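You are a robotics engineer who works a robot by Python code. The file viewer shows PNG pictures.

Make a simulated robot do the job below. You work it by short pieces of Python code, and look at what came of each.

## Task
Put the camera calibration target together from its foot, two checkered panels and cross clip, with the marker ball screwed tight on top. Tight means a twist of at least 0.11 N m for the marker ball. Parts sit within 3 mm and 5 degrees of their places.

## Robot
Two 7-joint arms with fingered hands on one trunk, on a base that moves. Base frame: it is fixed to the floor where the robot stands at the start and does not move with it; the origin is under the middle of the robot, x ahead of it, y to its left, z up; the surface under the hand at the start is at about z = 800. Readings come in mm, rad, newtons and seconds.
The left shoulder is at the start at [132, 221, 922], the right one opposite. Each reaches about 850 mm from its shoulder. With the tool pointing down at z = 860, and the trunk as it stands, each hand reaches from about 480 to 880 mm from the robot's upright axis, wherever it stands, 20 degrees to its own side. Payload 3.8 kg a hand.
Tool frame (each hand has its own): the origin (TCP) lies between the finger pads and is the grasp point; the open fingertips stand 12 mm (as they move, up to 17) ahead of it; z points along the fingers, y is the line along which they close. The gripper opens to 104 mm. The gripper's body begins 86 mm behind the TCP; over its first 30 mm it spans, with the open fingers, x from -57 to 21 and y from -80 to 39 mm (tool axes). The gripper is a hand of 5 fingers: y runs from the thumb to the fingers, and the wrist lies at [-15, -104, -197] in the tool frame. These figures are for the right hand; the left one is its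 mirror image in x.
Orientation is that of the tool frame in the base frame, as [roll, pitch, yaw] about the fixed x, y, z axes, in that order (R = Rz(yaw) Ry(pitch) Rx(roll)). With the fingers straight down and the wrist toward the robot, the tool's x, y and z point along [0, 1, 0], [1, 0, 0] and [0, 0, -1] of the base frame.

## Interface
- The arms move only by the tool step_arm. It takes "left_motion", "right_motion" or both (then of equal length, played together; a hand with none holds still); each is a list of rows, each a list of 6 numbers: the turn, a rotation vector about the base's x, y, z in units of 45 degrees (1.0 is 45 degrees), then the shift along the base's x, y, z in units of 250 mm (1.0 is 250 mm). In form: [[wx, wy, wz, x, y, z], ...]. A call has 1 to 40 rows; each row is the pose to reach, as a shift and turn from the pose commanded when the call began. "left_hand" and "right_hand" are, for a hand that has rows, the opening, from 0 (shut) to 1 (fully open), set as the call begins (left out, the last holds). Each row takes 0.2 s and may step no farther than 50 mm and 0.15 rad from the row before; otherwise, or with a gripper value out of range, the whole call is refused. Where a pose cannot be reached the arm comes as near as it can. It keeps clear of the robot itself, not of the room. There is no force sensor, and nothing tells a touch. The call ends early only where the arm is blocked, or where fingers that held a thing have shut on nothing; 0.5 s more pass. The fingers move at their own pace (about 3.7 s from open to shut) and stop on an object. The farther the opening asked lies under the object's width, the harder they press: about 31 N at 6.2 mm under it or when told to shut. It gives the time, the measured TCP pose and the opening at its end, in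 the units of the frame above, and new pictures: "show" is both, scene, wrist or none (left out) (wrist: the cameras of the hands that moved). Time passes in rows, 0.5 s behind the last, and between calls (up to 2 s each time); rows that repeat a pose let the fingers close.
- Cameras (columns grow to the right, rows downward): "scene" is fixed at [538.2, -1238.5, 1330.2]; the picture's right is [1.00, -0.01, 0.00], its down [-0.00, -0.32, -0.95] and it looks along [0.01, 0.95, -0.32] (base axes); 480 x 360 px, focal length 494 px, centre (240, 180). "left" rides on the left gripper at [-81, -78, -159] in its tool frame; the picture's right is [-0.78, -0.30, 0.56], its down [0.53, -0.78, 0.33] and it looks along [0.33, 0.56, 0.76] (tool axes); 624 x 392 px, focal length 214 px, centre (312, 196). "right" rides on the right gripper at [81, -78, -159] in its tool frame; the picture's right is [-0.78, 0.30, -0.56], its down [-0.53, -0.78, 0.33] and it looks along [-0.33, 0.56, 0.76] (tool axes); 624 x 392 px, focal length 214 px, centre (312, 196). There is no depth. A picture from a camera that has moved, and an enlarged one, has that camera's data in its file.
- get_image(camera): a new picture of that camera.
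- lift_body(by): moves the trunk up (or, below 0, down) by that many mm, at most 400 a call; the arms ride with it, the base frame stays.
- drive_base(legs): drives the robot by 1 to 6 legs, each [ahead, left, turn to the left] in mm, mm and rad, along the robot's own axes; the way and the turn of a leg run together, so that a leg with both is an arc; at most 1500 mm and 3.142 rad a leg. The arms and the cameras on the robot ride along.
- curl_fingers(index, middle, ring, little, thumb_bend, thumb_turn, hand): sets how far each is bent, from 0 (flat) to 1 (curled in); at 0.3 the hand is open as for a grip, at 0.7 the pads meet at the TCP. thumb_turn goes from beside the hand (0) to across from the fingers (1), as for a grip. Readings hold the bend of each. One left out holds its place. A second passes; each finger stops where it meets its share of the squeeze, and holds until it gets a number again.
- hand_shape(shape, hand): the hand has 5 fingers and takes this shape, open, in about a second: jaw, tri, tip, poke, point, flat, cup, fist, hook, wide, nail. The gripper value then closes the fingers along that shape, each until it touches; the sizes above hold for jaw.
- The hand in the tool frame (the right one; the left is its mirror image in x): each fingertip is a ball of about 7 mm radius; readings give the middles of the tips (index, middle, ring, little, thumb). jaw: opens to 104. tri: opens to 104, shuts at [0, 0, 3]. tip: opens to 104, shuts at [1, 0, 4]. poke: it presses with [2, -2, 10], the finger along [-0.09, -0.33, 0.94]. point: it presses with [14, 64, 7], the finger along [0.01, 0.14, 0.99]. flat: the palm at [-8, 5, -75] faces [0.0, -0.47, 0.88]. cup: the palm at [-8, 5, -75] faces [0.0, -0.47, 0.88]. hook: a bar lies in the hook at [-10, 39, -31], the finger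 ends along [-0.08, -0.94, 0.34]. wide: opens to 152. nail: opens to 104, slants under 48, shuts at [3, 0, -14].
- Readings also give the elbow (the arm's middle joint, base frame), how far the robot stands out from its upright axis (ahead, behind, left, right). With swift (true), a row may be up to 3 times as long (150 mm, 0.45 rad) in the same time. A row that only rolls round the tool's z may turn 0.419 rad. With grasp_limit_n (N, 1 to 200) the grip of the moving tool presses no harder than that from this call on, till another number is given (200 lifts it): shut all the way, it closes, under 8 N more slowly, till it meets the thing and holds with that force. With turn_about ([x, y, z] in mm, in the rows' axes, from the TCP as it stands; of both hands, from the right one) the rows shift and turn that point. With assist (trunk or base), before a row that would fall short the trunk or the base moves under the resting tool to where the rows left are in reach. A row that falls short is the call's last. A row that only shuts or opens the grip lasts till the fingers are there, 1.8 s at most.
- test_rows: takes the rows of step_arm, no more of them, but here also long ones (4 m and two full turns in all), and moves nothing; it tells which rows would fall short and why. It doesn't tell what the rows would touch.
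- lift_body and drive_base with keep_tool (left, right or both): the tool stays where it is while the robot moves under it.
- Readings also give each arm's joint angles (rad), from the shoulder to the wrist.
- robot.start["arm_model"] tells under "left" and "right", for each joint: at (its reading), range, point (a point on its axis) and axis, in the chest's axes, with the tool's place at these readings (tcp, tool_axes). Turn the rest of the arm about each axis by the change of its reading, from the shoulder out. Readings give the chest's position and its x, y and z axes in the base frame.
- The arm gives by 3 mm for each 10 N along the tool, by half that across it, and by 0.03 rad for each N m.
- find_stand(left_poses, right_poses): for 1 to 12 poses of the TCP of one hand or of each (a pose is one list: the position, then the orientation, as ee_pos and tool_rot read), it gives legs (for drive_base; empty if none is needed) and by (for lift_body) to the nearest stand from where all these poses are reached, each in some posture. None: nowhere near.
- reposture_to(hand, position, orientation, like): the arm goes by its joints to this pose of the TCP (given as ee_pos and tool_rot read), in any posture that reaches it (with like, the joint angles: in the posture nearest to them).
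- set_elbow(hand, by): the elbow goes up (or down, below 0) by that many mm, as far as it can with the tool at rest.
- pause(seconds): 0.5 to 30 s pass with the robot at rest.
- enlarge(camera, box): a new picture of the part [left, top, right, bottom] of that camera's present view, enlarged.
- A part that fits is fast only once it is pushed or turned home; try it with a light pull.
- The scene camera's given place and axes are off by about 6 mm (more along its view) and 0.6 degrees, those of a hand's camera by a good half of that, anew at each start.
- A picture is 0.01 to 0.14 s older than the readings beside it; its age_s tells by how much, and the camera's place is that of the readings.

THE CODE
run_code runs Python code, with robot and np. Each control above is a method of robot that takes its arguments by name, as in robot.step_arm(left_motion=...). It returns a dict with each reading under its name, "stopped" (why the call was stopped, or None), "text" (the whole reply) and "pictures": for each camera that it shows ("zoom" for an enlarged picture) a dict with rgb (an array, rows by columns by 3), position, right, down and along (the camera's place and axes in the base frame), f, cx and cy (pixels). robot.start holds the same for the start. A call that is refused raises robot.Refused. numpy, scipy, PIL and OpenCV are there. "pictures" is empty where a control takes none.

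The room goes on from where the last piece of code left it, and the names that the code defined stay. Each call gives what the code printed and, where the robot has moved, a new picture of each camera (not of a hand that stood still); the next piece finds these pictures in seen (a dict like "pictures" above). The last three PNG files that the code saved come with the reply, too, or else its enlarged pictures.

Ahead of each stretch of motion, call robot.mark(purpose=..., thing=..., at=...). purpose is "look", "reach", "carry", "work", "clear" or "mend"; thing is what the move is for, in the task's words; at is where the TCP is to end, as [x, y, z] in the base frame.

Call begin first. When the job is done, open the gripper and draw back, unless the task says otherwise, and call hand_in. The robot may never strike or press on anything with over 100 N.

Request:
begin()

```text
The code runs in /workdir/runs/start0.
time: 0.0
left_ee_pos: [468.8, 217.2, 1086.3]
left_tool_rot: [3.14, 0.002, 1.57]
left_gripper_width: 103.9
left_shape: jaw
left_bend: [0.3, 0.3, 0.3, 0.3, 0.3, 0.97]
left_fingertips: [[-5.1, 58.3, 3.0], [11.0, 59.1, 3.6], [28.4, 59.4, -1.1], [43.1, 57.1, -18.6], [-0.3, -59.1, 2.0]]
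left_joint angles: [2.641, 0.946, -1.1, 1.813, 1.669, -2.011, 0.885]
left_elbow: [285.1, 440.5, 1044.4]
right_ee_pos: [459.0, -258.2, 1094.4]
right_tool_rot: [3.141, 0.001, 1.571]
right_gripper_width: 103.9
right_shape: jaw
right_bend: [0.3, 0.3, 0.3, 0.3, 0.3, 0.97]
right_fingertips: [[6.0, 57.9, 3.7], [-11.9, 59.5, 3.7], [-28.5, 59.3, -0.3], [-42.5, 57.3, -19.7], [0.3, -58.7, 2.0]]
right_joint angles: [0.541, 2.21, 0.775, 1.787, 2.114, -1.559, 0.618]
right_elbow: [137.8, -441.7, 1115.2]
trunk travel left (down, up): [-39.0, 417.0]
robot x, y, heading: [-1.7, 0.8, -0.001]
stands out: [544.0, 316.0, 519.0, 522.0]
chest position: [96.6, 0.6, 939.5]
chest axes: [[0.8998, 0.0, -0.4362], [0.0, 1.0, 0.0], [0.4362, 0.0, 0.8998]]
at 0 s; pictures: scene, right, left
```

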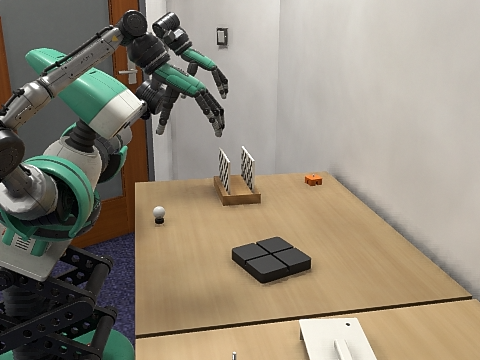

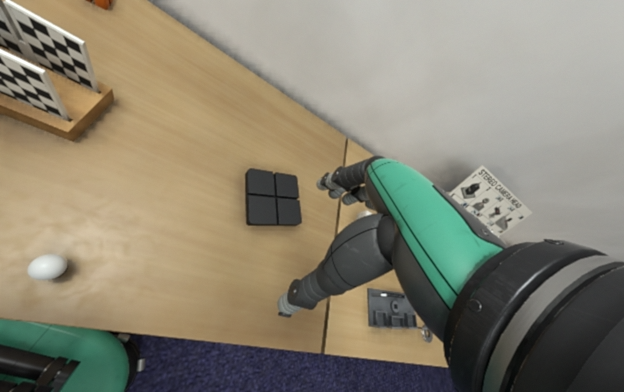

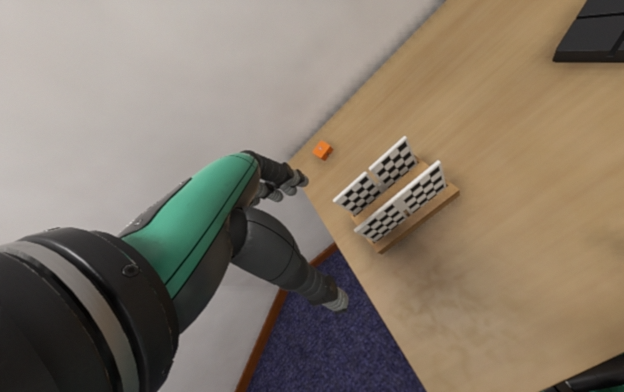

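```python
from PIL import Image
import json
print(robot.start.keys())
print(robot.start["arm_model"])
for k,v in robot.start["pictures"].items():
    print(k,{a:b for a,b in v.items() if a!='rgb'})
def zoom(cam,box,name=None):
    r=robot.enlarge(camera=cam,box=box)
    p=r["pictures"]["zoom"]
    if name: Image.fromarray(p["rgb"]).save(name)
    return p
z1=zoom("scene",[200,135,280,215],"a.png")
z2=zoom("left",[320,120,480,260],"b.png")
z3=zoom("scene",[222,220,322,295],"c.png")
print({a:b for a,b in z1.items() if a!='rgb'}, z1['rgb'].shape)
```

```text
dict_keys(['stopped', 'text', 'time', 'left_ee_pos', 'left_tool_rot', 'left_gripper_width', 'left_shape', 'left_bend', 'left_fingertips', 'left_joint angles', 'left_elbow', 'right_ee_pos', 'right_tool_rot', 'right_gripper_width', 'right_shape', 'right_bend', 'right_fingertips', 'right_joint angles', 'right_elbow', 'trunk travel left (down, up)', 'robot x, y, heading', 'stands out', 'chest position', 'chest axes', 'pictures', 'arm_model'])
{'left': {'at': [2.64086, 0.94649, -1.10008, 1.81287, 1.66923, -2.0101, 0.88471], 'range': [[-1.15192, 2.96706], [-0.40143, 2.56563], [-2.56563, 2.56563], [0.03491, 2.51327], [-2.86234, 2.86234], [-2.00713, 2.00713], [-3.00197, 3.00197]], 'point': [[39.6, 152.1, 0.1], [39.6, 221.1, 0.1], [64.2, 292.2, 45.1], [120.0, 442.6, 175.1], [115.4, 388.8, 269.8], [89.4, 232.6, 426.9], [138.3, 232.6, 401.8]], 'axis': [[0.0, -1.0, 0.0], [-0.8774, 0.0, 0.4797], [-0.2804, -0.8114, -0.5128], [0.9585, -0.2651, -0.1047], [0.1167, 0.7002, -0.7043], [-0.3529, -0.6337, -0.6884], [-0.8899, -0.0001, 0.4562]], 'slides': [False, False, False, False, False, False, False], 'tcp': [269.4, 217.6, 294.9], 'tool_axes': [[-0.0002, 1.0, -0.0002], [0.8999, 0.0002, 0.4361], [0.4361, -0.0001, -0.8999]]}, 'right': {'at':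 [0.5414, 2.20976, 0.77423, 1.78774, 2.11359, -1.5591, 0.61854], 'range': [[-1.15192, 2.96706], [-0.40143, 2.56563], [-2.56563, 2.56563], [0.03491, 2.51327], [-2.86234, 2.86234], [-2.00713, 2.00713], [-3.00197, 3.00197]], 'point': [[39.6, -152.1, 0.1], [39.6, -221.1, 0.1], [12.7, -291.4, 44.9], [-40.6, -443.2, 174.5], [-7.4, -402.9, 270.2], [77.8, -273.5, 430.7], [126.7, -273.5, 405.6]], 'axis': [[0.0, -1.0, 0.0], [-0.8568, 0.0, -0.5156], [-0.3075, -0.8027, 0.511], [-0.895, 0.4264, 0.1313], [0.3819, 0.5799, 0.7197], [0.2646, -0.8147, 0.516], [0.8899, 0.0002, -0.4561]], 'slides': [False, False, False, False, False, False, False], 'tcp': [257.8, -258.5, 298.8], 'tool_axes': [[-0.0002, 1.0, 0.0], [0.8998, 0.0002, 0.4362], [0.4362, 0.0001, -0.8998]]}}
scene {'position': array([  538.2, -1238.5,  1330.2]), 'right': array([ 0.9999, -0.012 ,  0.    ]), 'down': array([-0.0039, -0.324 , -0.9461]), 'along': array([ 0.0113,  0.946 , -0.324 ]), 'f': 494.5, 'cx': 240.0, 'cy': 180.0, 'age_s': 0.117}
right {'position': array([ 382.6, -176.6, 1254.4]), 'right': array([ 0.2972, -0.7766,  0.5554]), 'down': array([-0.7769, -0.5348, -0.3321]), 'along': array([ 0.555 , -0.3328, -0.7623]), 'f': 214.4, 'cx': 312.0, 'cy': 196.0, 'age_s': 0.11}
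left {'position': array([ 389.1,  134.5, 1245.7]), 'right': array([-0.2954, -0.7769, -0.5559]), 'down': array([-0.7764,  0.5343, -0.3341]), 'along': array([ 0.5567,  0.3329, -0.7611]), 'f': 214.4, 'cx': 312.0, 'cy': 196.0, 'age_s': 0.115}
{'position': array([  538.2, -1238.5,  1330.2]), 'right': array([ 0.9999, -0.012 ,  0.    ]), 'down': array([-0.0039, -0.324 , -0.9461]), 'along': array([ 0.0113,  0.946 , -0.324 ]), 'f': 2225.5, 'cx': 240.0, 'cy': 202.5, 'age_s': 0.117} (360, 480, 3)
at 0 s; pictures: a.png, b.png, c.png
```

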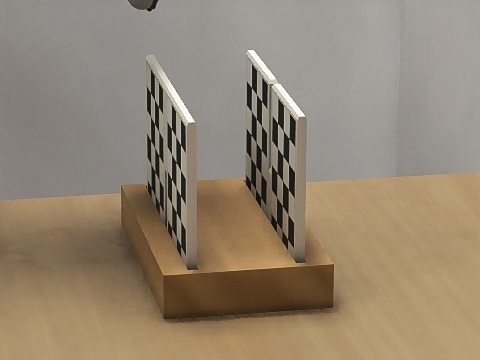

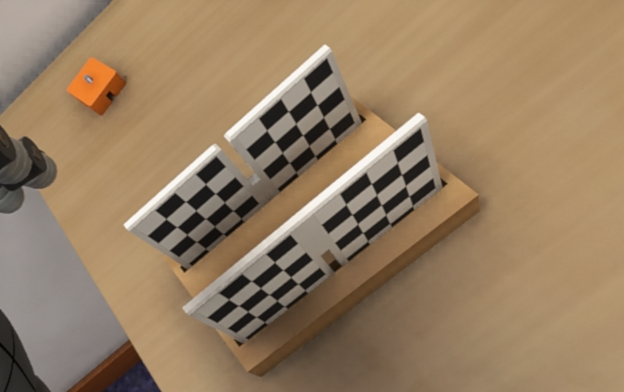

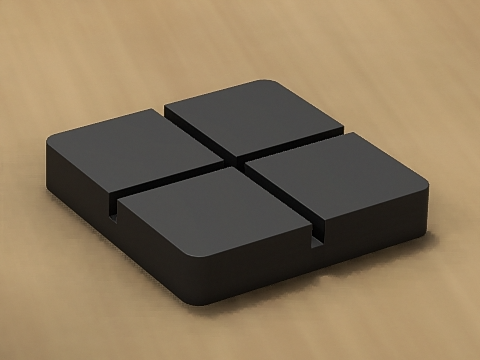

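```python
z4=zoom("scene",[293,165,333,195],"a.png")
z5=zoom("scene",[139,200,179,230],"b.png")
z6=zoom("left",[303,135,343,165],"c.png")
```

```text
at 0 s; pictures: a.png, b.png, c.png
```

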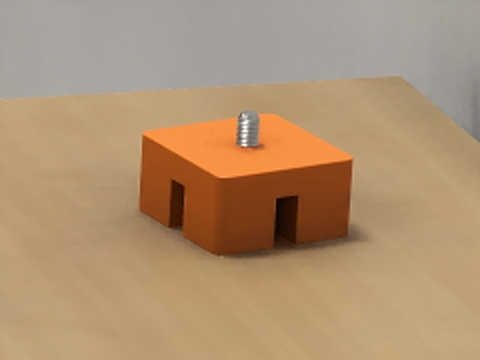

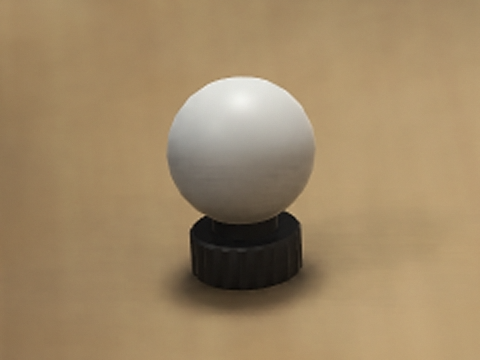

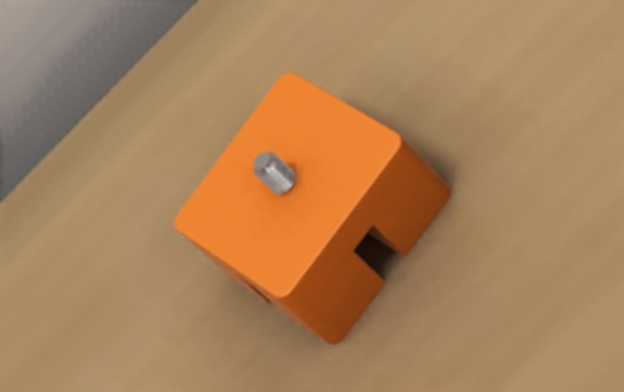

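```python
z7=zoom("right",[225,160,325,235],"a.png")
z8=zoom("right",[15,240,85,295],"b.png")
z9=zoom("right",[435,160,545,245],"c.png")
```

```text
at 0 s; pictures: a.png, b.png, c.png
```

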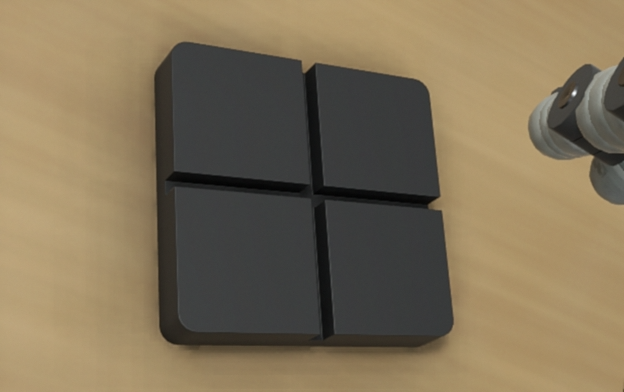

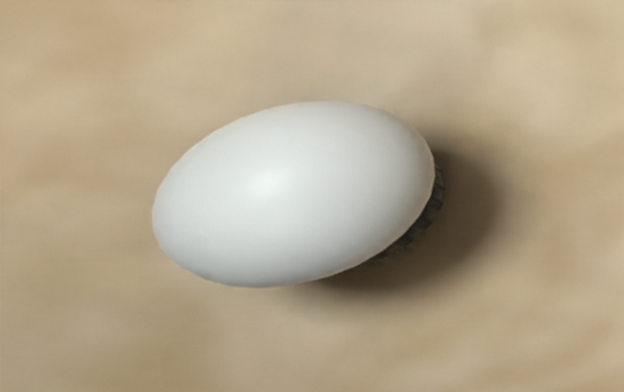

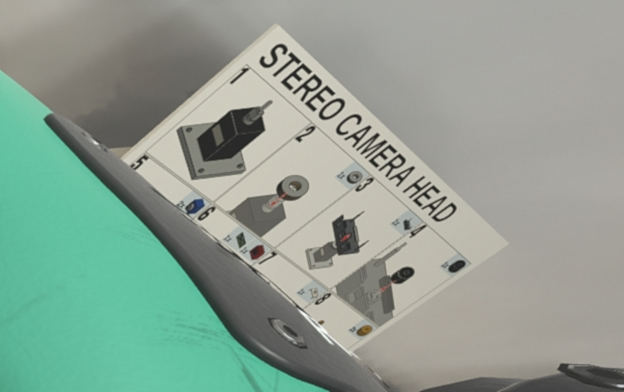

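```python
from scipy.spatial.transform import Rotation as Rot
import cv2
np.set_printoptions(precision=2,suppress=True,linewidth=160)
def ray(p,u,v):
    d=p['along']+p['right']*(u-p['cx'])/p['f']+p['down']*(v-p['cy'])/p['f']
    return np.array(p['position'],float),d/np.linalg.norm(d)
def onz(p,u,v,z):
    o,d=ray(p,u,v); return o+d*(z-o[2])/d[2]
def proj(p,X):
    X=np.asarray(X,float)-p['position']
    return np.stack([p['cx']+p['f']*(X@p['right'])/(X@p['along']),p['cy']+p['f']*(X@p['down'])/(X@p['along'])],-1)
def tri(*obs):
    A=np.zeros((3,3));b=np.zeros(3);rs=[]
    for p,u,v in obs:
        o,d=ray(p,u,v);M=np.eye(3)-np.outer(d,d);A+=M;b+=M@o;rs.append((o,M))
    X=np.linalg.solve(A,b)
    return X,np.array([np.linalg.norm(M@(X-o)) for o,M in rs])
print('near panel near top',tri((z1,192,122),(z2,423,116)))
print('near panel far top',tri((z1,150,56),(z2,187,310)))
print('far panel near top',tri((z1,301,117),(z2,328,47)))
print('far panel far top',tri((z1,250,51),(z2,127,227)))
print('stud top',tri((z4,248,113),(z6,265,162)))
print('ball',tri((z5,241,150),(z8,293,194)))
print('foot c',tri((z3,235,159),(z7,314,194)))
za=zoom("right",[0,0,130,145],"a.png")
zb=zoom("left",[540,0,624,70],"b.png")
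zc=zoom("left",[350,160,430,230],"c.png")
```

```text
near panel near top (array([531.06,  70.14, 937.7 ]), array([7.41, 7.41]))
near panel far top (array([502.46, 218.88, 939.81]), array([8.51, 8.51]))
far panel near top (array([597.43,  82.17, 937.84]), array([6.96, 6.96]))
far panel far top (array([568.51, 230.6 , 940.46]), array([7.22, 7.22]))
stud top (array([791.26, 237.71, 846.26]), array([5.24, 5.24]))
ball (array([354.13, -58.87, 839.32]), array([10., 10.]))
foot c (array([ 621.06, -275.92,  835.31]), array([4.93, 4.93]))
at 0 s; pictures: a.png, b.png, c.png
```

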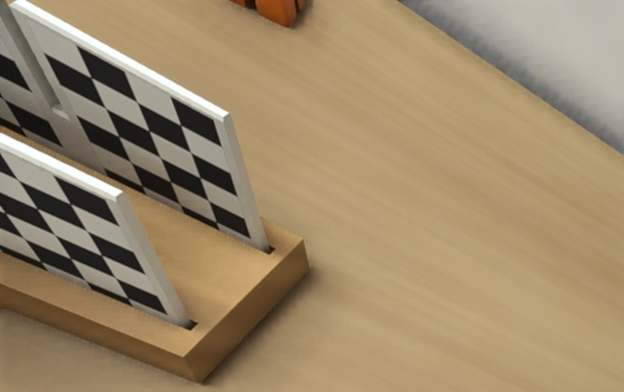

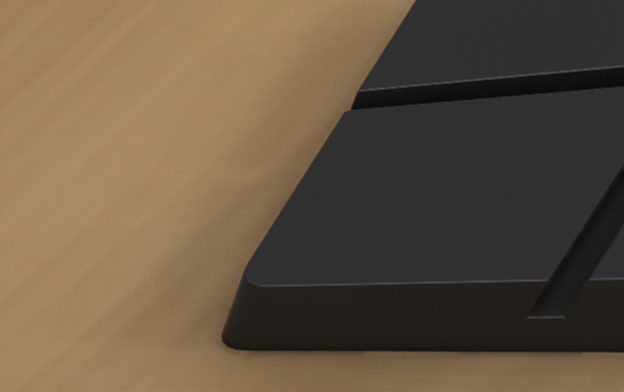

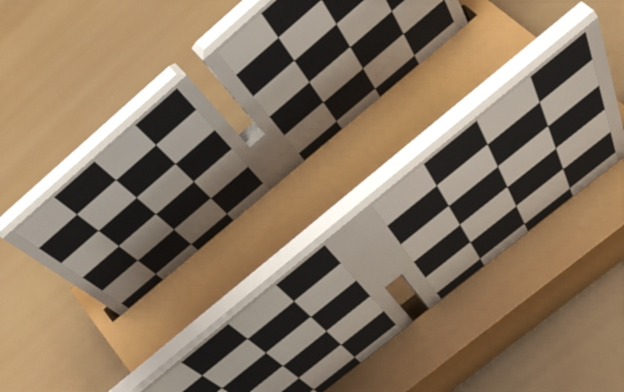

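```python
import time, pickle
SZ={'scene':(480,360),'left':(624,392),'right':(624,392)}
state={'r':robot.start}
def mosaic(cam,box=None,s=6):
    W,H=SZ[cam]
    if box is None: box=[0,0,W,H]
    l,t,r,b=[int(round(x)) for x in box]
    l=max(l,0);t=max(t,0);r=min(r,W);b=min(b,H)
    tw,th=int(W/s),int(H/s)
    out=np.zeros(((b-t)*s,(r-l)*s,3),np.uint8)
    y=t
    while y<b:
        x=l
        y0=min(y,H-th)
        while x<r:
            x0=min(x,W-tw)
            p=robot.enlarge(camera=cam,box=[x0,y0,x0+tw,y0+th])["pictures"]["zoom"]
            f0=robot.start['pictures'][cam]['f']
            F=F0[cam]*s; CX=(W/2-l)*s; CY=(H/2-t)*s
            k=F/p['f']
            # continuous coords (pixel centre = +0.5)
            M=np.array([[k,0,CX-k*p['cx']+0.5*k-0.5],[0,k,CY-k*p['cy']+0.5*k-0.5]])
            im=cv2.warpAffine(p['rgb'],M,(out.shape[1],out.shape[0]),flags=cv2.INTER_LINEAR,borderMode=cv2.BORDER_REPLICATE)
            m=cv2.warpAffine(np.ones(p['rgb'].shape[:2],np.uint8),M,(out.shape[1],out.shape[0]),flags=cv2.INTER_NEAREST)
            out[m>0]=im[m>0]
            x=x0+tw
        y=y0+th
    q={k:np.array(p[k],float) for k in('position','right','down','along')}
    q.update(rgb=out,f=F,cx=CX,cy=CY,cam=cam)
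    if cam!='scene':
        q['tcp']=np.array(state['r'][cam+'_ee_pos']);q['rot']=np.array(state['r'][cam+'_tool_rot'])
    return q
F0={'scene':z4['f']/12,'left':z6['f']/(392/30),'right':z6['f']/(392/30)}
print(F0, z4['f'],z6['f'],z6['cx'],z6['cy'])
p=robot.enlarge(camera='left',box=[0,0,104,65]);print(p['text'],{a:b for a,b in p['pictures']['zoom'].items() if a!='rgb'})
F0['left']=F0['right']=p['pictures']['zoom']['f']/6
t0=time.time()
S0=mosaic('scene');print(time.time()-t0)
L0=mosaic('left');R0=mosaic('right');print(time.time()-t0)
pickle.dump((S0,L0,R0),open('m0.pkl','wb'))
for n,q in(('S0',S0),('L0',L0),('R0',R0)): Image.fromarray(q['rgb']).save(n+'.png')
```

```text
{'scene': 494.55, 'left': 214.4311224489796, 'right': 214.4311224489796} 5934.6 2801.9 168.3 797.1
6.00 times; it has an f, cx and cy of its own {'position': array([ 389.1,  134.5, 1245.7]), 'right': array([-0.3 , -0.78, -0.56]), 'down': array([-0.78,  0.53, -0.33]), 'along': array([ 0.56,  0.33, -0.76]), 'f': 1286.6, 'cx': 1872.0, 'cy': 1176.0, 'age_s': 0.115}
20.482357263565063
81.94585466384888
at 0 s; pictures: 132_zoom.png, 133_zoom.png, 134_zoom.png
```

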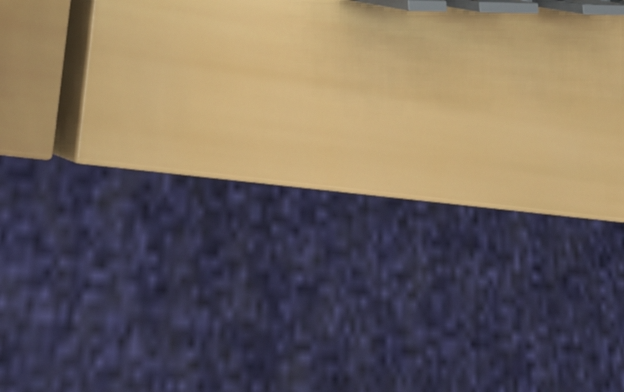

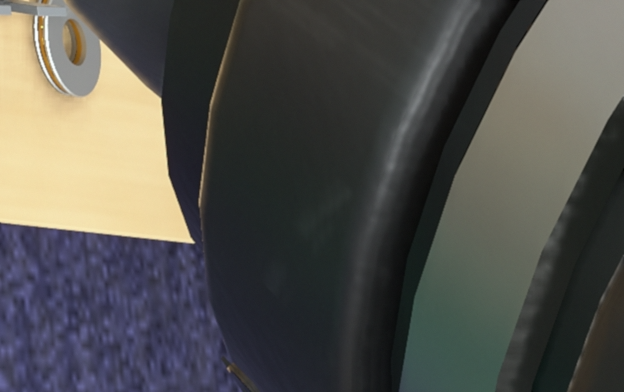

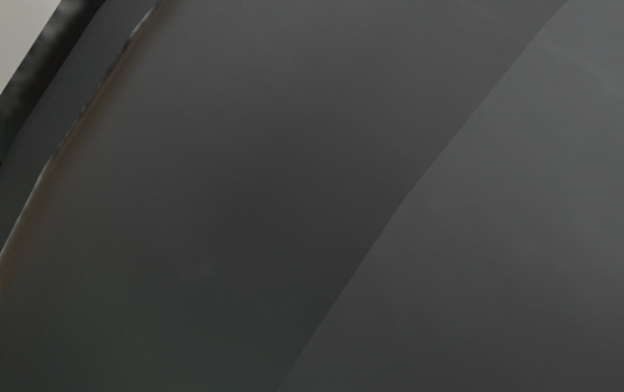

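```python
import os
print(os.getcwd())
def crop(q,box,name,k=1,grid=50,pts=None,lines=None):
    l,t,r,b=[int(x) for x in box]
    l=max(l,0);t=max(t,0)
    im=q['rgb'][t:b,l:r].copy()
    im=cv2.resize(im,None,fx=k,fy=k,interpolation=cv2.INTER_CUBIC if k>1 else cv2.INTER_AREA)
    if grid:
        for x in range((l//grid+1)*grid,r,grid):
            X=int((x-l)*k);cv2.line(im,(X,0),(X,6),(255,255,0),1);cv2.putText(im,str(x),(X-14,17),0,0.35,(255,255,0),1)
        for y in range((t//grid+1)*grid,b,grid):
            Y=int((y-t)*k);cv2.line(im,(0,Y),(6,Y),(255,255,0),1);cv2.putText(im,str(y),(8,Y+4),0,0.35,(255,255,0),1)
    T=lambda p:(int(round(((p[0]-l)*k-0.5)*16)),int(round(((p[1]-t)*k-0.5)*16)))
    if lines is not None:
        for a,c in lines: cv2.line(im,T(a),T(c),(0,255,255),1,cv2.LINE_AA,4)
    if pts is not None:
        for a in pts: cv2.circle(im,T(a),40,(255,0,0),1,cv2.LINE_AA,4)
    Image.fromarray(im).save(name)
crop(S0,[800,400,2000,1400],'a.png',1,100)
crop(L0,[1850,780,2800,1550],'b.png',1.2,100)
crop(R0,[0,0,800,880],'c.png',1.2,100)
```

```text
/workdir/runs/start0
at 0 s; pictures: a.png, b.png, c.png
```

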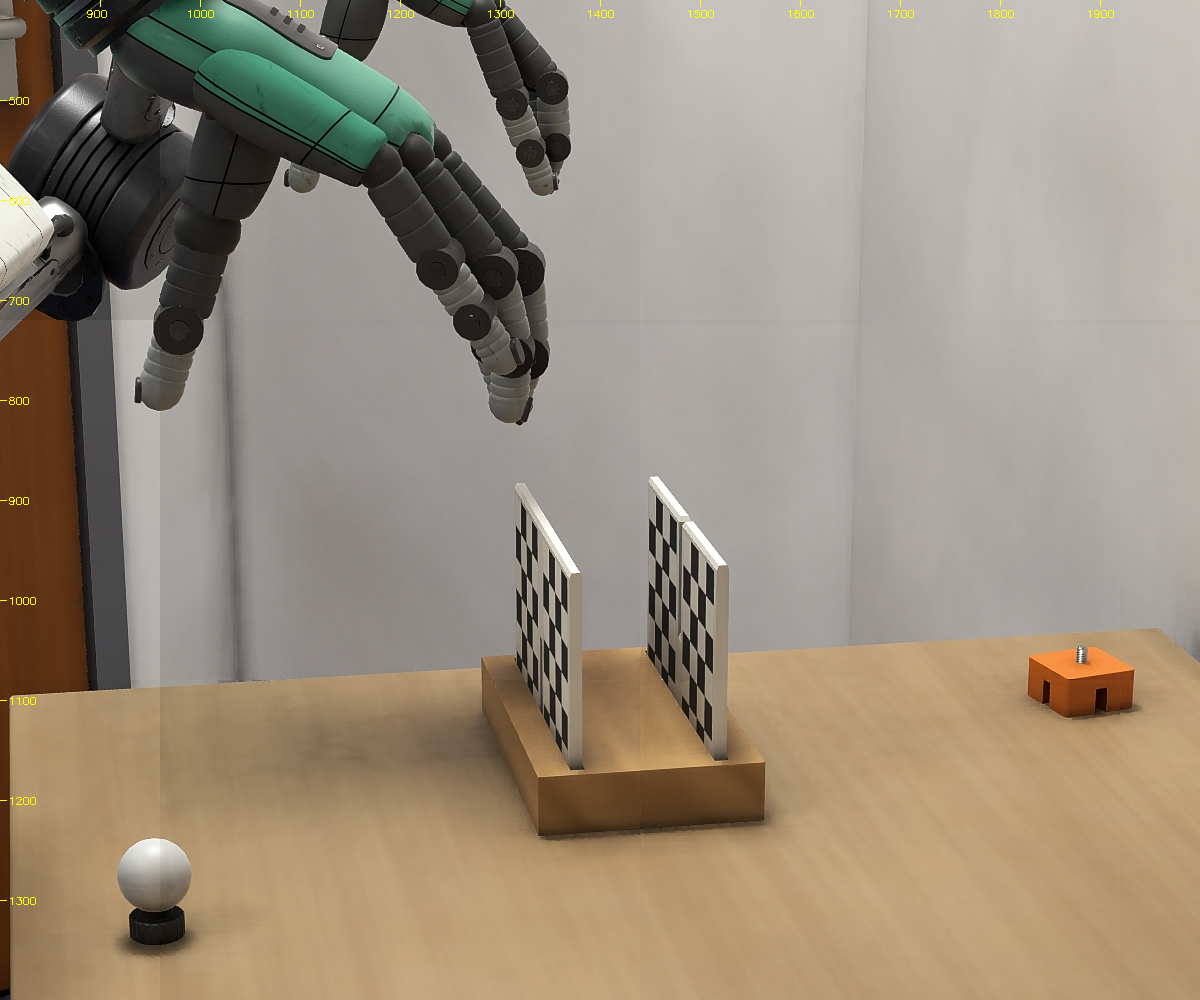

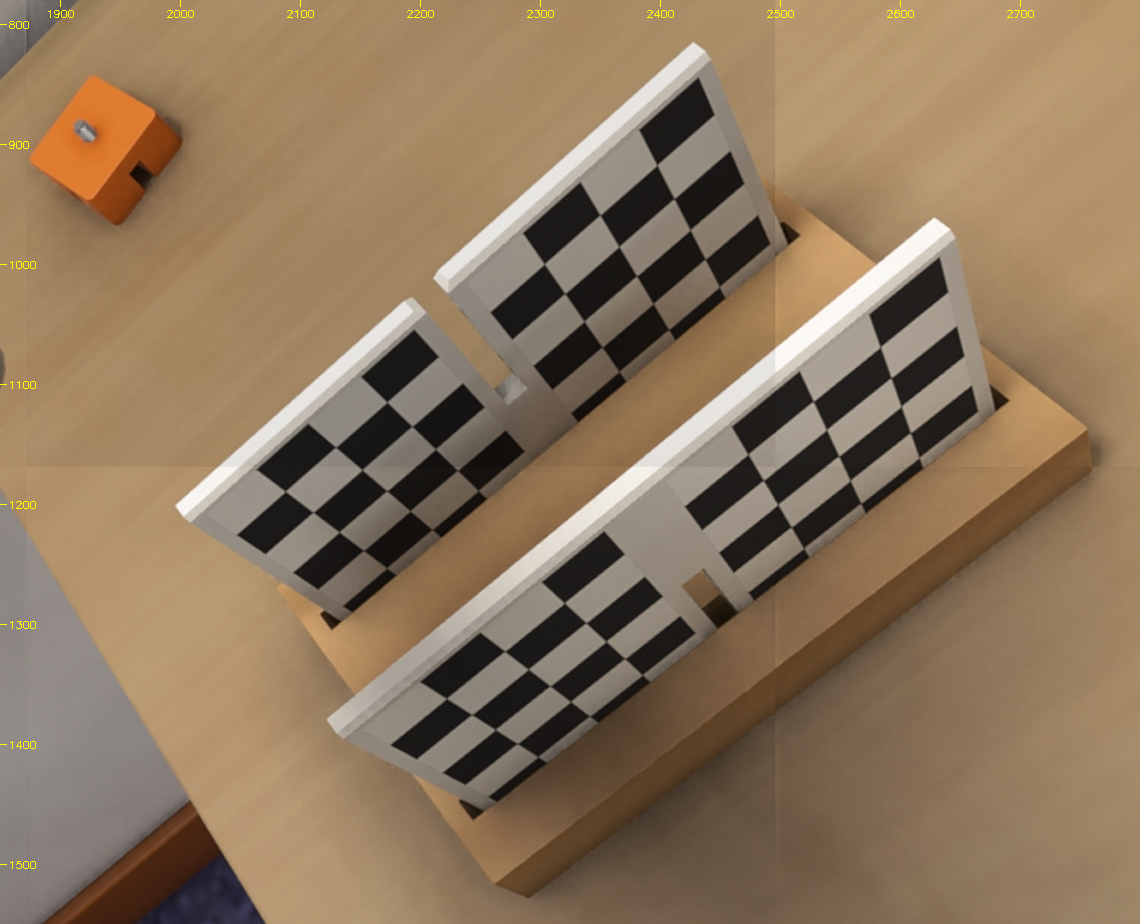

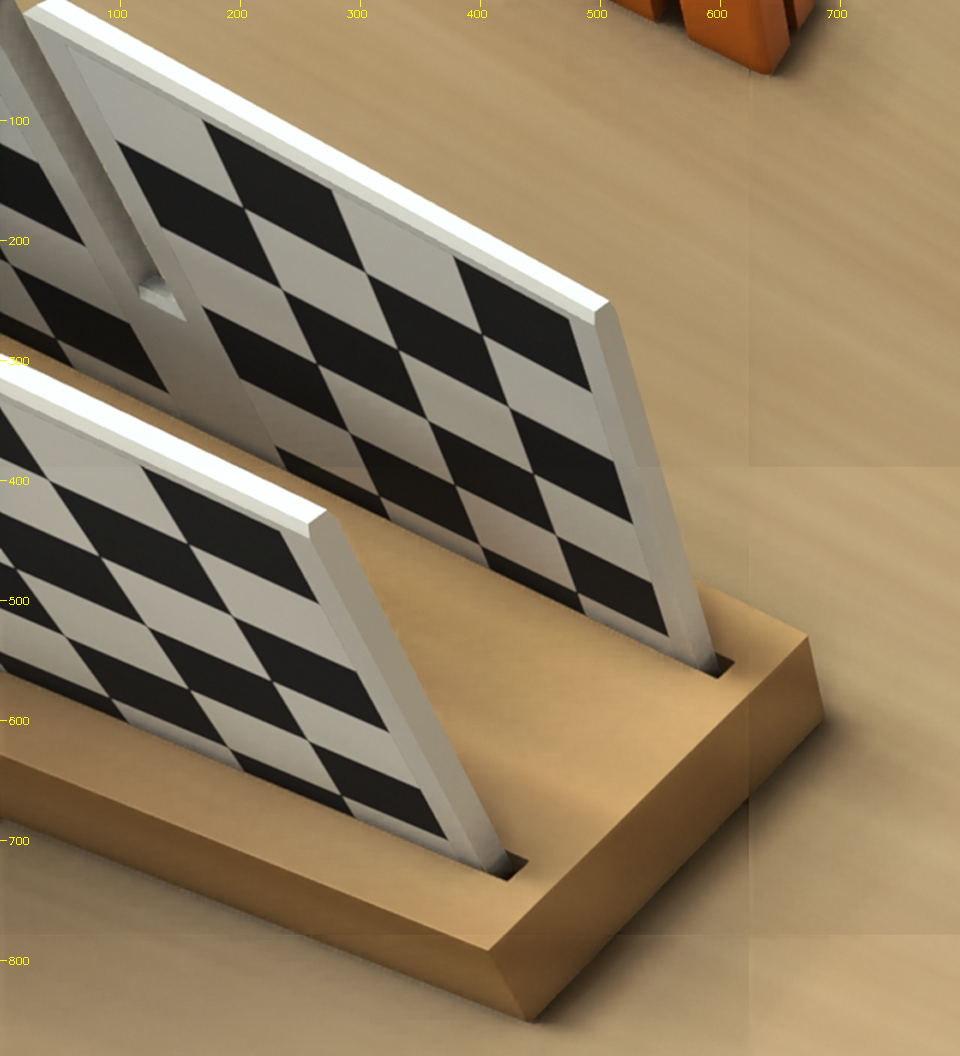

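```python
def gam(q,g=0.6):
    q=dict(q);q['rgb']=(255*(q['rgb']/255.)**g).astype(np.uint8);return q
crop(gam(S0),[1370,1390,1900,1720],'a.png',2,50)
crop(gam(R0),[1440,980,1840,1380],'b.png',2.5,50)
crop(gam(L0),[3280,0,3744,400],'c.png',2,50)
```

```text
at 0 s; pictures: a.png, b.png, c.png
```

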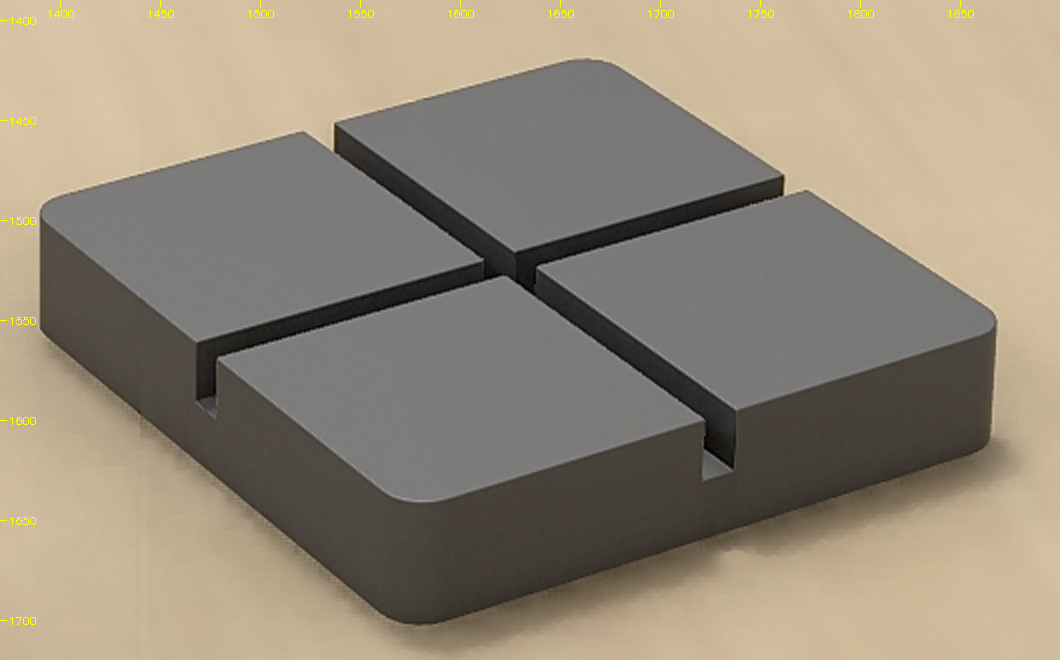

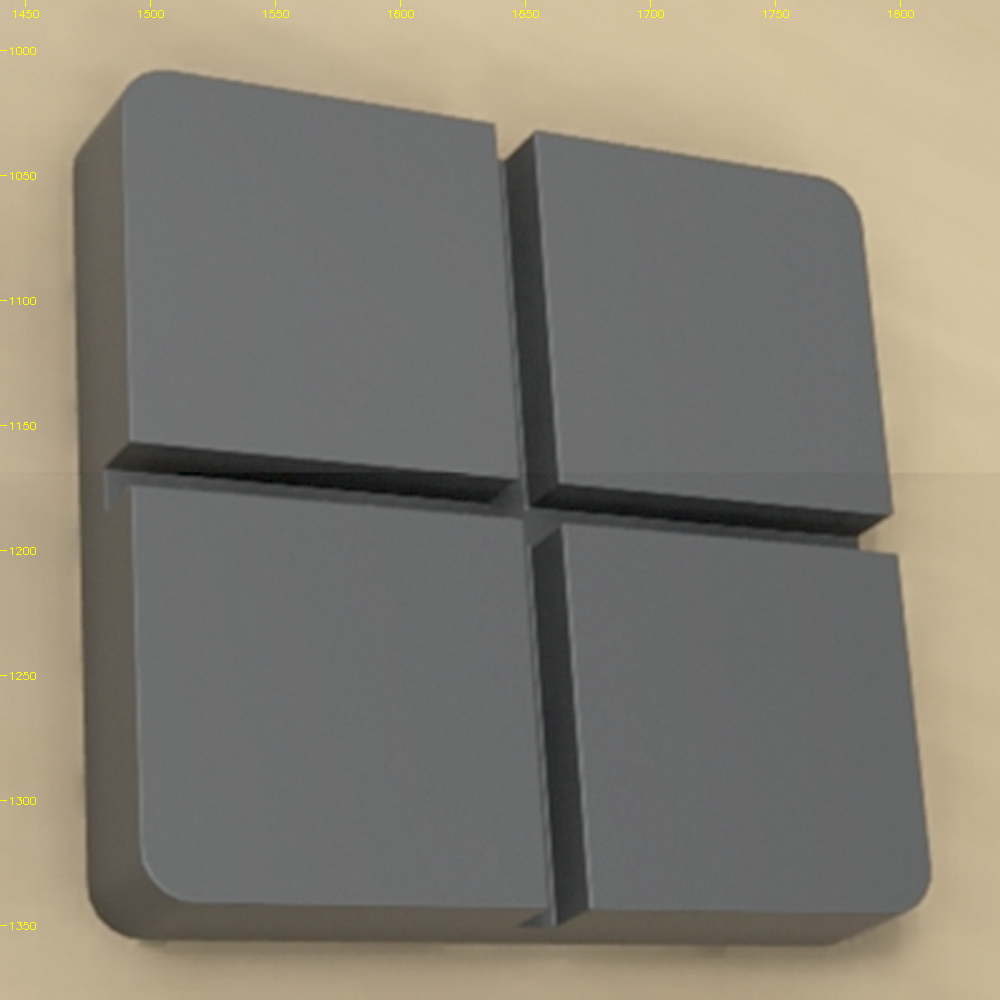

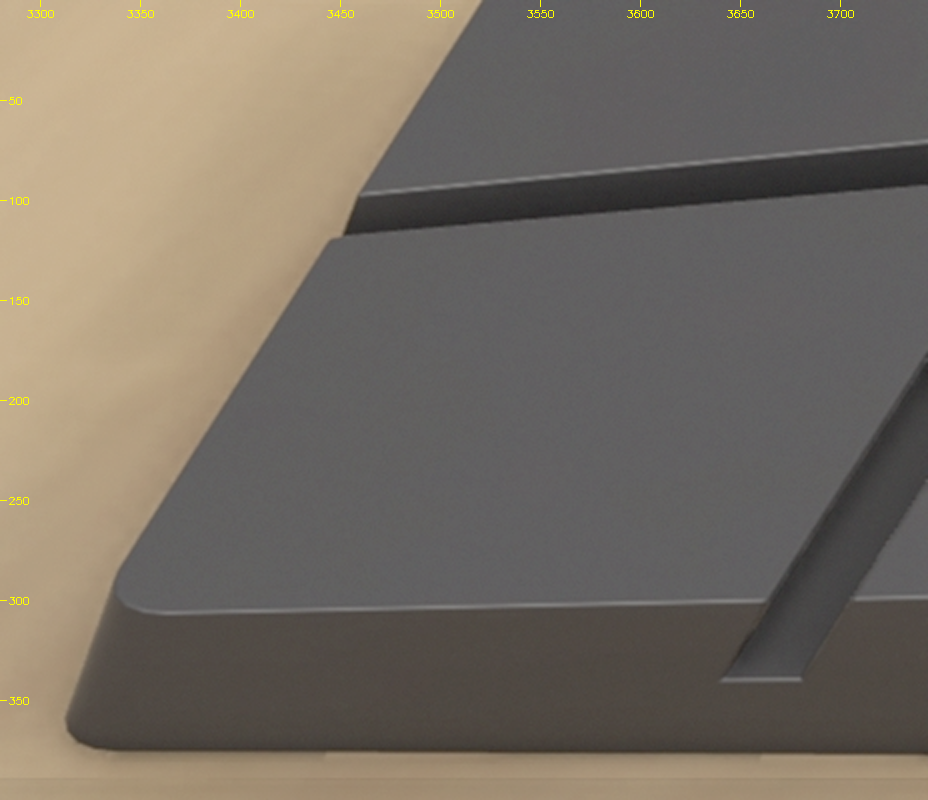

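```python
def Rof(rpy): return Rot.from_euler('xyz',rpy).as_matrix()
def tipsW(r,h): return np.array(r[h+'_fingertips'])@Rof(r[h+'_tool_rot']).T+np.array(r[h+'_ee_pos'])
r0=robot.start
crop(R0,[1600,900,2500,2000],'a.png',1,100,pts=proj(R0,tipsW(r0,'right')))
crop(L0,[1300,850,2200,1950],'b.png',1,100,pts=proj(L0,tipsW(r0,'left')))
crop(S0,[850,400,1450,850],'c.png',2,50,pts=np.vstack([proj(S0,tipsW(r0,'left')),proj(S0,tipsW(r0,'right'))]))
```

```text
at 0 s; pictures: a.png, b.png, c.png
```

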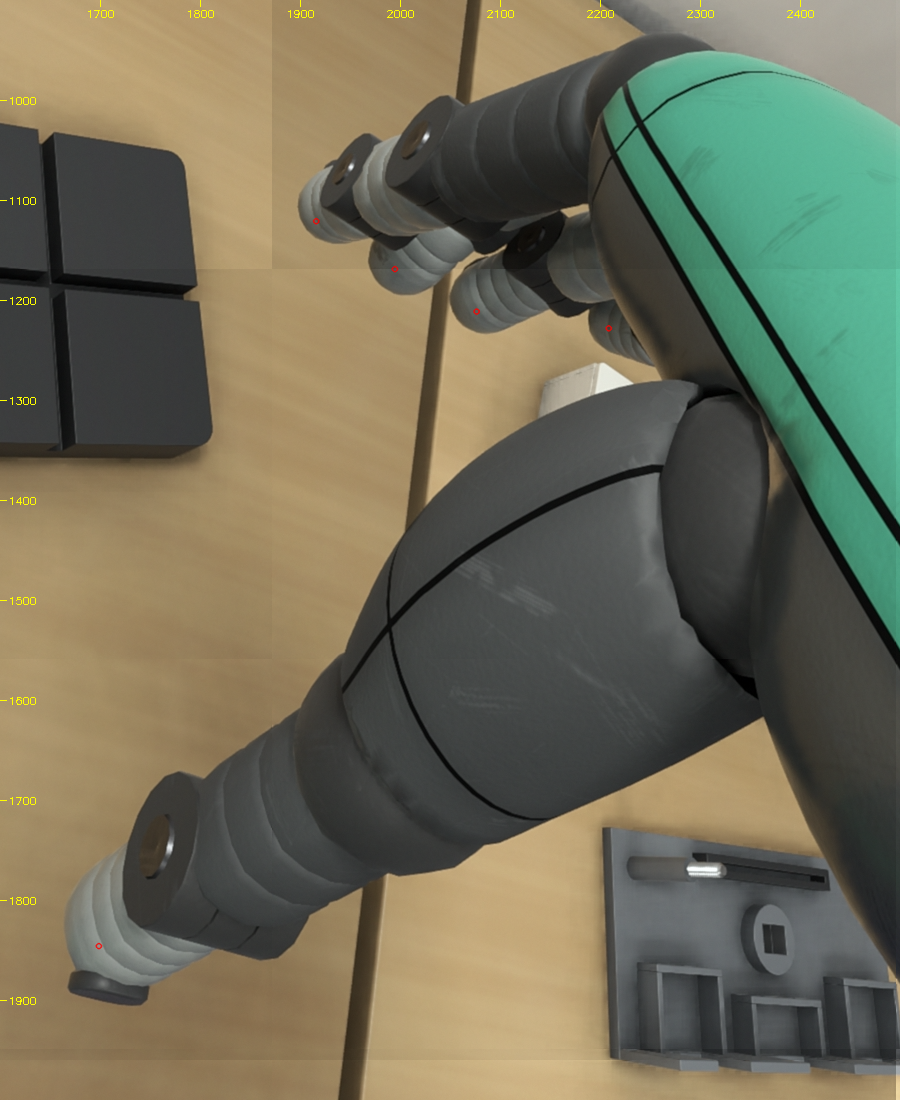

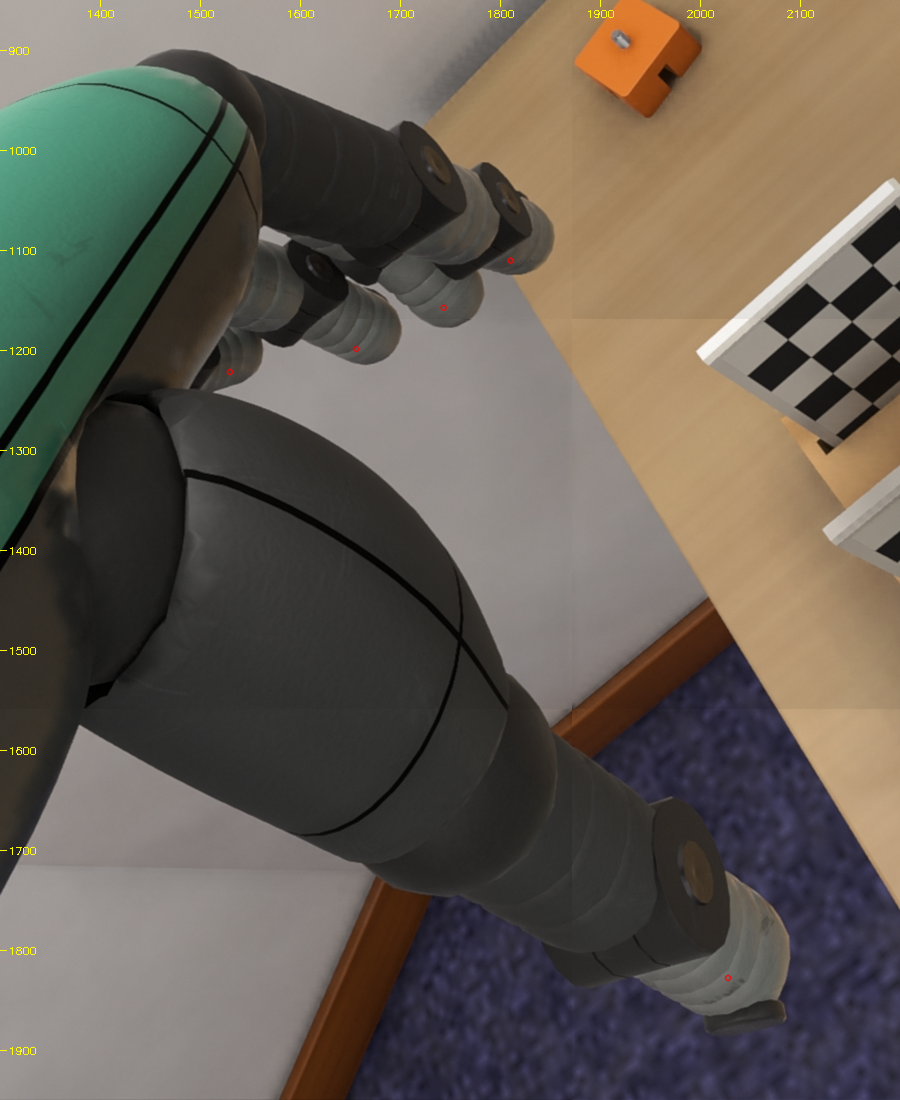

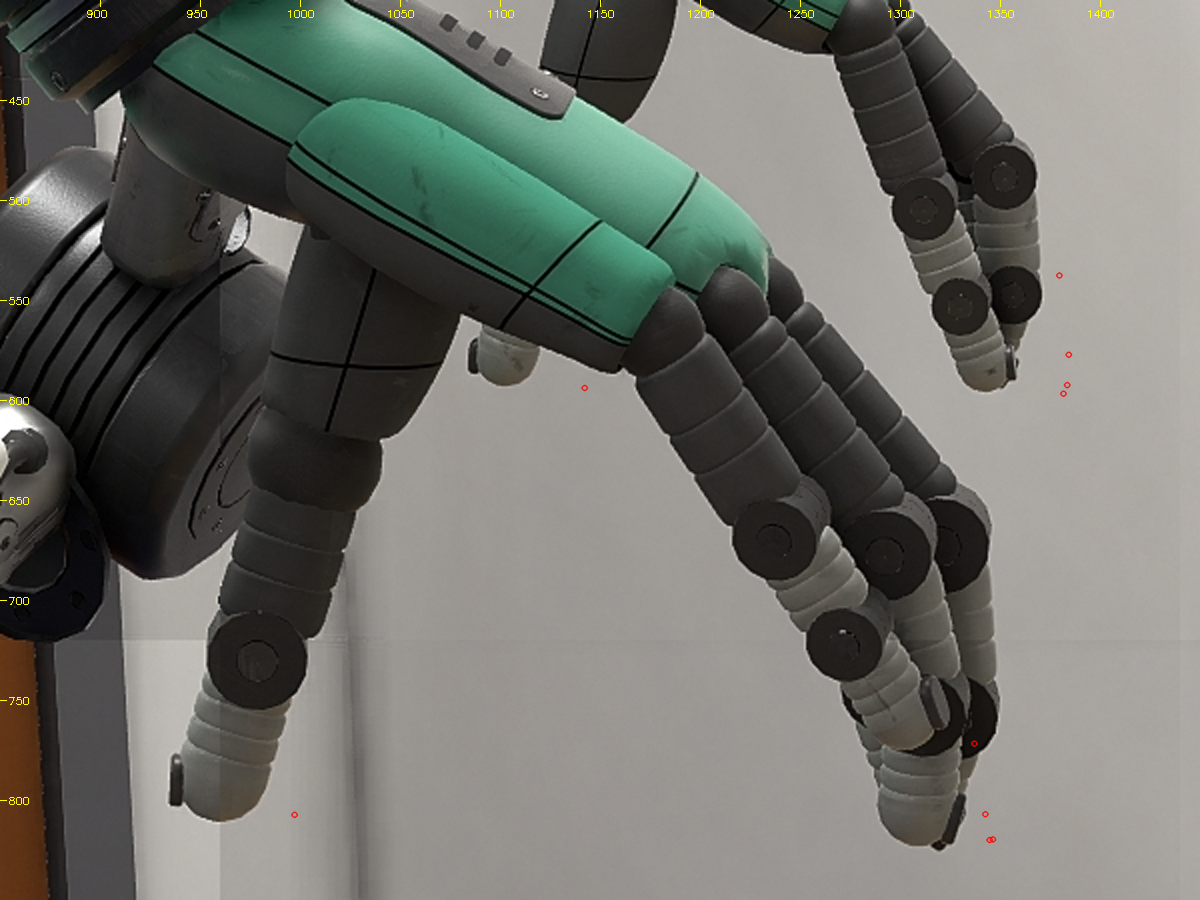

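```python
from scipy.optimize import least_squares
views={'S0':S0,'L0':L0,'R0':R0}
P={};PRI={}
def addp(n,v,s=None):
    P[n]=np.atleast_1d(np.array(v,float))
    if s is not None: PRI[n]=(P[n].copy(),np.broadcast_to(np.array(s,float),P[n].shape).copy())
addp('c_scene',np.zeros(6),[5,5,8,.009,.009,.009])
addp('c_left',np.zeros(6),[3,3,4,.005,.005,.005])
addp('c_right',np.zeros(6),[3,3,4,.005,.005,.005])
VN=[.3,.3,.3,.001,.001,.001]
addp('v_L0',np.zeros(6),VN);addp('v_R0',np.zeros(6),VN)
def cam(q,p=None,vn=None):
    p=p or P
    if isinstance(q,str): vn=q;q=views[q]
    c=p['c_'+q['cam']].copy()
    if vn and 'v_'+vn in p: c=c+p['v_'+vn]
    A=np.stack([q['right'],q['down'],q['along']],1)
    U,_,Vt=np.linalg.svd(A);A=U@Vt
    o=dict(q);o['position']=q['position']+A@c[:3]
    B=A@Rot.from_rotvec(c[3:]).as_matrix()
    o['right'],o['down'],o['along']=B.T
    return o
def Rz(a): return np.array([[np.cos(a),-np.sin(a),0],[np.sin(a),np.cos(a),0],[0,0,1]])
addp('zT',800,20)
addp('foot',[625,-275,0.55]);addp('footd',[60,24,3.5,12])
addp('rack',[555,150,0.19]);addp('rackd',[50,85,28])
addp('pA',[585,155,930,0,0,0.19]);addp('pB',[520,145,930,0,0,0.19])
addp('chk',[9,15.5,4,15.5],[3,3,3,3]);addp('pand',[75,3],[5,1])
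def footpt(su,sv,lev):
    def f(p):
        a,h,g,d=p['footd'];m={2:a,-2:-a,1:g,-1:-g}
        return Rz(p['foot'][2])@np.array([m[su],m[sv],[h,h-d,0][lev]])+np.array([*p['foot'][:2],p['zT'][0]])
    return f
def rackpt(sx,sy,top):
    def f(p):
        a,b,h=p['rackd'];return Rz(p['rack'][2])@np.array([sx*a,sy*b,h*top])+np.array([*p['rack'][:2],p['zT'][0]])
    return f
def pose6(v): return Rof(v[3:]),v[:3]
def chkloc(p,side,i,j,face=-1):
    s0,c,t0,cv=p['chk'];return np.array([face*p['pand'][1],side*(s0+i*c),-(t0+j*cv)])
def chkpt(n,side,i,j,face=-1):
    def f(p):
        R,t=pose6(p[n]);return R@chkloc(p,side,i,j,face)+t
    return f
OBS=[]
def ob(v,f,uv,org=(0,0),k=1,s=1.0,tag=''): OBS.append((v,f,np.array(org)+(np.array(uv,float)+0.5)/k,s,tag))
for key,uv in {(-2,1,0):(196,343),(-2,-1,0):(218,360),(-2,1,1):(196,401),(-2,-1,1):(216,419),(-1,-2,0):(704,421),(1,-2,0):(737,410),(-1,-2,1):(702,481),(1,-2,1):(734,470),(2,-1,0):(808,190),(2,1,0):(784,175),(-1,2,0):(304,131),(1,2,0):(335,123),(-1,1,0):(484,261),(1,1,0):(516,252),(1,-1,0):(537,267),(-1,-1,0):(506,275)}.items(): ob('S0',footpt(*key),uv,(1370,1390),2,0.7,'foot%s'%(key,))
for key,uv in {(2,1,0):(495,124),(2,-1,0):(535,131),(1,2,0):(130,441),(-1,2,0):(131,486),(1,2,1):(105,467),(-1,2,1):(106,511),(1,-2,0):(892,514),(-1,-2,0):(897,555),(-2,1,0):(548,908),(-2,-1,0):(590,908),(-2,1,1):(518,926),(-2,-1,1):(557,926),(1,1,0):(519,478),(1,-1,0):(559,483),(-1,-1,0):(563,524),(-1,1,0):(522,520)}.items(): ob('R0',footpt(*key),uv,(1440,980),2.5,0.7,'foot%s'%(key,))
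for key,uv in {(1,2,0):(765,601),(-1,2,0):(853,598),(1,2,1):(721,680),(-1,2,1):(802,679),(2,1,0):(331,238),(2,-1,0):(359,195)}.items(): ob('L0',footpt(*key),uv,(3280,0),2,1.2,'foot%s'%(key,))
for key,uv in {(-1,-1,1):(539,777),(1,-1,1):(765,762),(-1,-1,0):(540,835),(1,-1,0):(764,819),(-1,1,1):(482,658),(-1,1,0):(483,709)}.items(): ob('S0',rackpt(*key),uv,(800,400),1,1.2,'rack%s'%(key,))
for key,uv in {(-1,-1,1):(1088,428),(-1,-1,0):(1092,468),(-1,1,1):(495,883),(-1,1,0):(528,897),(1,1,1):(279,589)}.items(): ob('L0',rackpt(*key),uv,(1850,780),1.2,1.5,'rack%s'%(key,))
for key,uv in {(-1,-1,1):(489,950),(-1,-1,0):(529,1022),(1,-1,1):(808,636),(1,-1,0):(825,716)}.items(): ob('R0',rackpt(*key),uv,(0,0),1.2,1.5,'rack%s'%(key,))
n0=len(OBS)
for key,uv in {('pB',-1,3,1):(881,347),('pB',-1,1,1):(749,454),('pB',-1,3,4):(911,433),('pB',-1,1,4):(792,527),('pB',1,1,1):(566,603),('pB',1,3,1):(447,699),('pB',1,3,2):(472,715),('pA',-1,3,1):(657,165),('pA',-1,1,1):(545,264),('pA',-1,3,2):(675,199),('pA',-1,1,3):(585,322),('pA',1,1,1):(388,403),('pA',1,3,1):(286,491),('pA',1,3,3):(339,532)}.items(): ob('L0',chkpt(*key),uv,(1850,780),1.2,1,'init')
for key,uv in {('pA',-1,1,1):(244,208),('pA',-1,2,1):(367,274),('pA',-1,3,1):(483,335),('pA',-1,3,2):(509,407),('pA',-1,1,3):(318,364),('pB',-1,3,1):(190,545),('pB',-1,2,1):(50,481),('pB',-1,3,2):(233,616),('pB',-1,3,3):(272,681),('pB',-1,2,3):(149,627)}.items(): ob('R0',chkpt(*key),uv,(0,0),1.2,1,'init')
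def solve(free=None,obs=None,show=2.5,extra=None):
    obs=OBS if obs is None else obs
    free=list(P) if free is None else free
    sl={};i=0
    for n in free: sl[n]=slice(i,i+len(P[n]));i+=len(P[n])
    x0=np.concatenate([P[n] for n in free])
    vs=set(o[0] for o in obs)
    def unp(x):
        p=dict(P)
        for n in free:p[n]=x[sl[n]]
        return p
    def res(x):
        p=unp(x);cs={v:cam(v,p) for v in vs}
        r=[(proj(cs[v],f(p))-uv)/s for v,f,uv,s,_ in obs]
        r+=[(p[n]-PRI[n][0])/PRI[n][1] for n in free if n in PRI]
        if extra: r+=[np.atleast_1d(e(p)) for e in extra]
        return np.concatenate(r)
    s=least_squares(res,x0,x_scale='jac',loss='soft_l1',f_scale=2)
    P.update({n:s.x[sl[n]].copy() for n in free})
    sd=np.sqrt(np.diag(np.linalg.pinv(s.jac.T@s.jac)))
    r=s.fun[:2*len(obs)].reshape(-1,2)
    if len(obs): print('rms',np.sqrt((r**2).mean()))
    if show:
        for o,e in zip(obs,r):
            if np.linalg.norm(e)>show: print('  big',o[0],o[4],e*o[3])
    return {n:sd[sl[n]] for n in free}
def report(sd):
    with np.printoptions(precision=4):
        for n in sd:
            if not n.startswith('v_'): print(n,P[n],'+-',sd[n])
sd=solve()
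def gray(q):
    if 'g' not in q: q['g']=cv2.cvtColor(q['rgb'],cv2.COLOR_RGB2GRAY)
    return q['g']
def autochk(v,n,face=-1,rows=range(1,5),win=7,maxd=5,sides=(-1,1),fn=None,s=0.4):
    q=views[v];c=cam(v);g=gray(q);out=[]
    for side in sides:
        for i in(1,2,3):
            for j in rows:
                mk=(lambda *a:chkpt(n,*a)) if fn is None else fn
                f=mk(side,i,j,face);uv=proj(c,f(P))
                if not(15<uv[0]<g.shape[1]-15 and 15<uv[1]<g.shape[0]-15): continue
                w=cv2.cornerSubPix(g,np.float32([[uv-0.5]]),(win,win),(-1,-1),(3,50,0.001))[0,0]+0.5
                if np.linalg.norm(w-uv)>maxd: continue
                vals=[]
                for di,dj in((.3,.3),(-.3,-.3),(.3,-.3),(-.3,.3)):
                    e=proj(c,mk(side,i+di,j+dj,face)(P))-uv+w
                    vals.append(float(g[int(np.clip(e[1],0,g.shape[0]-1)),int(np.clip(e[0],0,g.shape[1]-1))]))
                a,b=vals[:2],vals[2:]
                con=max(min(a)-max(b),min(b)-max(a))
                if con<25 or max(abs(a[0]-a[1]),abs(b[0]-b[1]))>0.5*con: continue
                out.append((v,f,w.astype(float),s,'%s %d %d %d'%(n,side,i,j)))
    return out
OBS=OBS[:n0]
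for v in('L0','R0'):
    for n in('pA','pB'):
        o=autochk(v,n);print(v,n,len(o));OBS+=o
sd=solve();report(sd)
crop(S0,[1290,860,1560,1190],'a.png',3.5,50)
crop(gam(S0,.8),[1810,1030,1950,1130],'b.png',7,20)
crop(gam(L0,.8),[1860,830,2020,980],'c.png',6,20)
```

```text
rms 0.38561329935727773
L0 pA 24
L0 pB 24
R0 pA 12
R0 pB 9
rms 0.2825635726817004
c_scene [ 1.8368 -0.2007  0.0194 -0.004   0.0134  0.0006] +- [3.6707 3.1821 6.862  0.0015 0.0027 0.0019]
c_left [ 0.74    0.3316  0.5397  0.0023 -0.003   0.0021] +- [2.4458 2.3074 2.585  0.0025 0.0026 0.0025]
c_right [ 0.0122 -0.0748 -1.3204  0.001  -0.0017 -0.0024] +- [2.19   2.0823 2.4586 0.0025 0.0024 0.0027]
zT [804.1288] +- [3.5129]
foot [ 632.9384 -277.5665    0.5127] +- [2.6634 2.5307 0.0031]
footd [64.3881 22.9214  3.4546 11.672 ] +- [0.3827 0.6851 0.048  0.1554]
rack [565.0969 153.3318   0.1739] +- [2.7788 2.8036 0.0032]
rackd [54.2569 89.2507 28.7976] +- [0.3576 0.5609 0.4228]
pA [599.3844 159.5541 928.6574  -0.0005  -0.0002   0.1728] +- [2.9476 2.7691 4.2736 0.002  0.0031 0.0029]
pB [530.8134 147.5688 928.6483  -0.0004  -0.0002   0.1729] +- [2.7885 2.7048 4.2638 0.002  0.0029 0.0029]
chk [ 7.9543 16.9068  4.     16.9054] +- [0.0613 0.1044 3.     0.1037]
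pand [75.  3.] +- [5. 1.]
at 0 s; pictures: a.png, b.png, c.png
```

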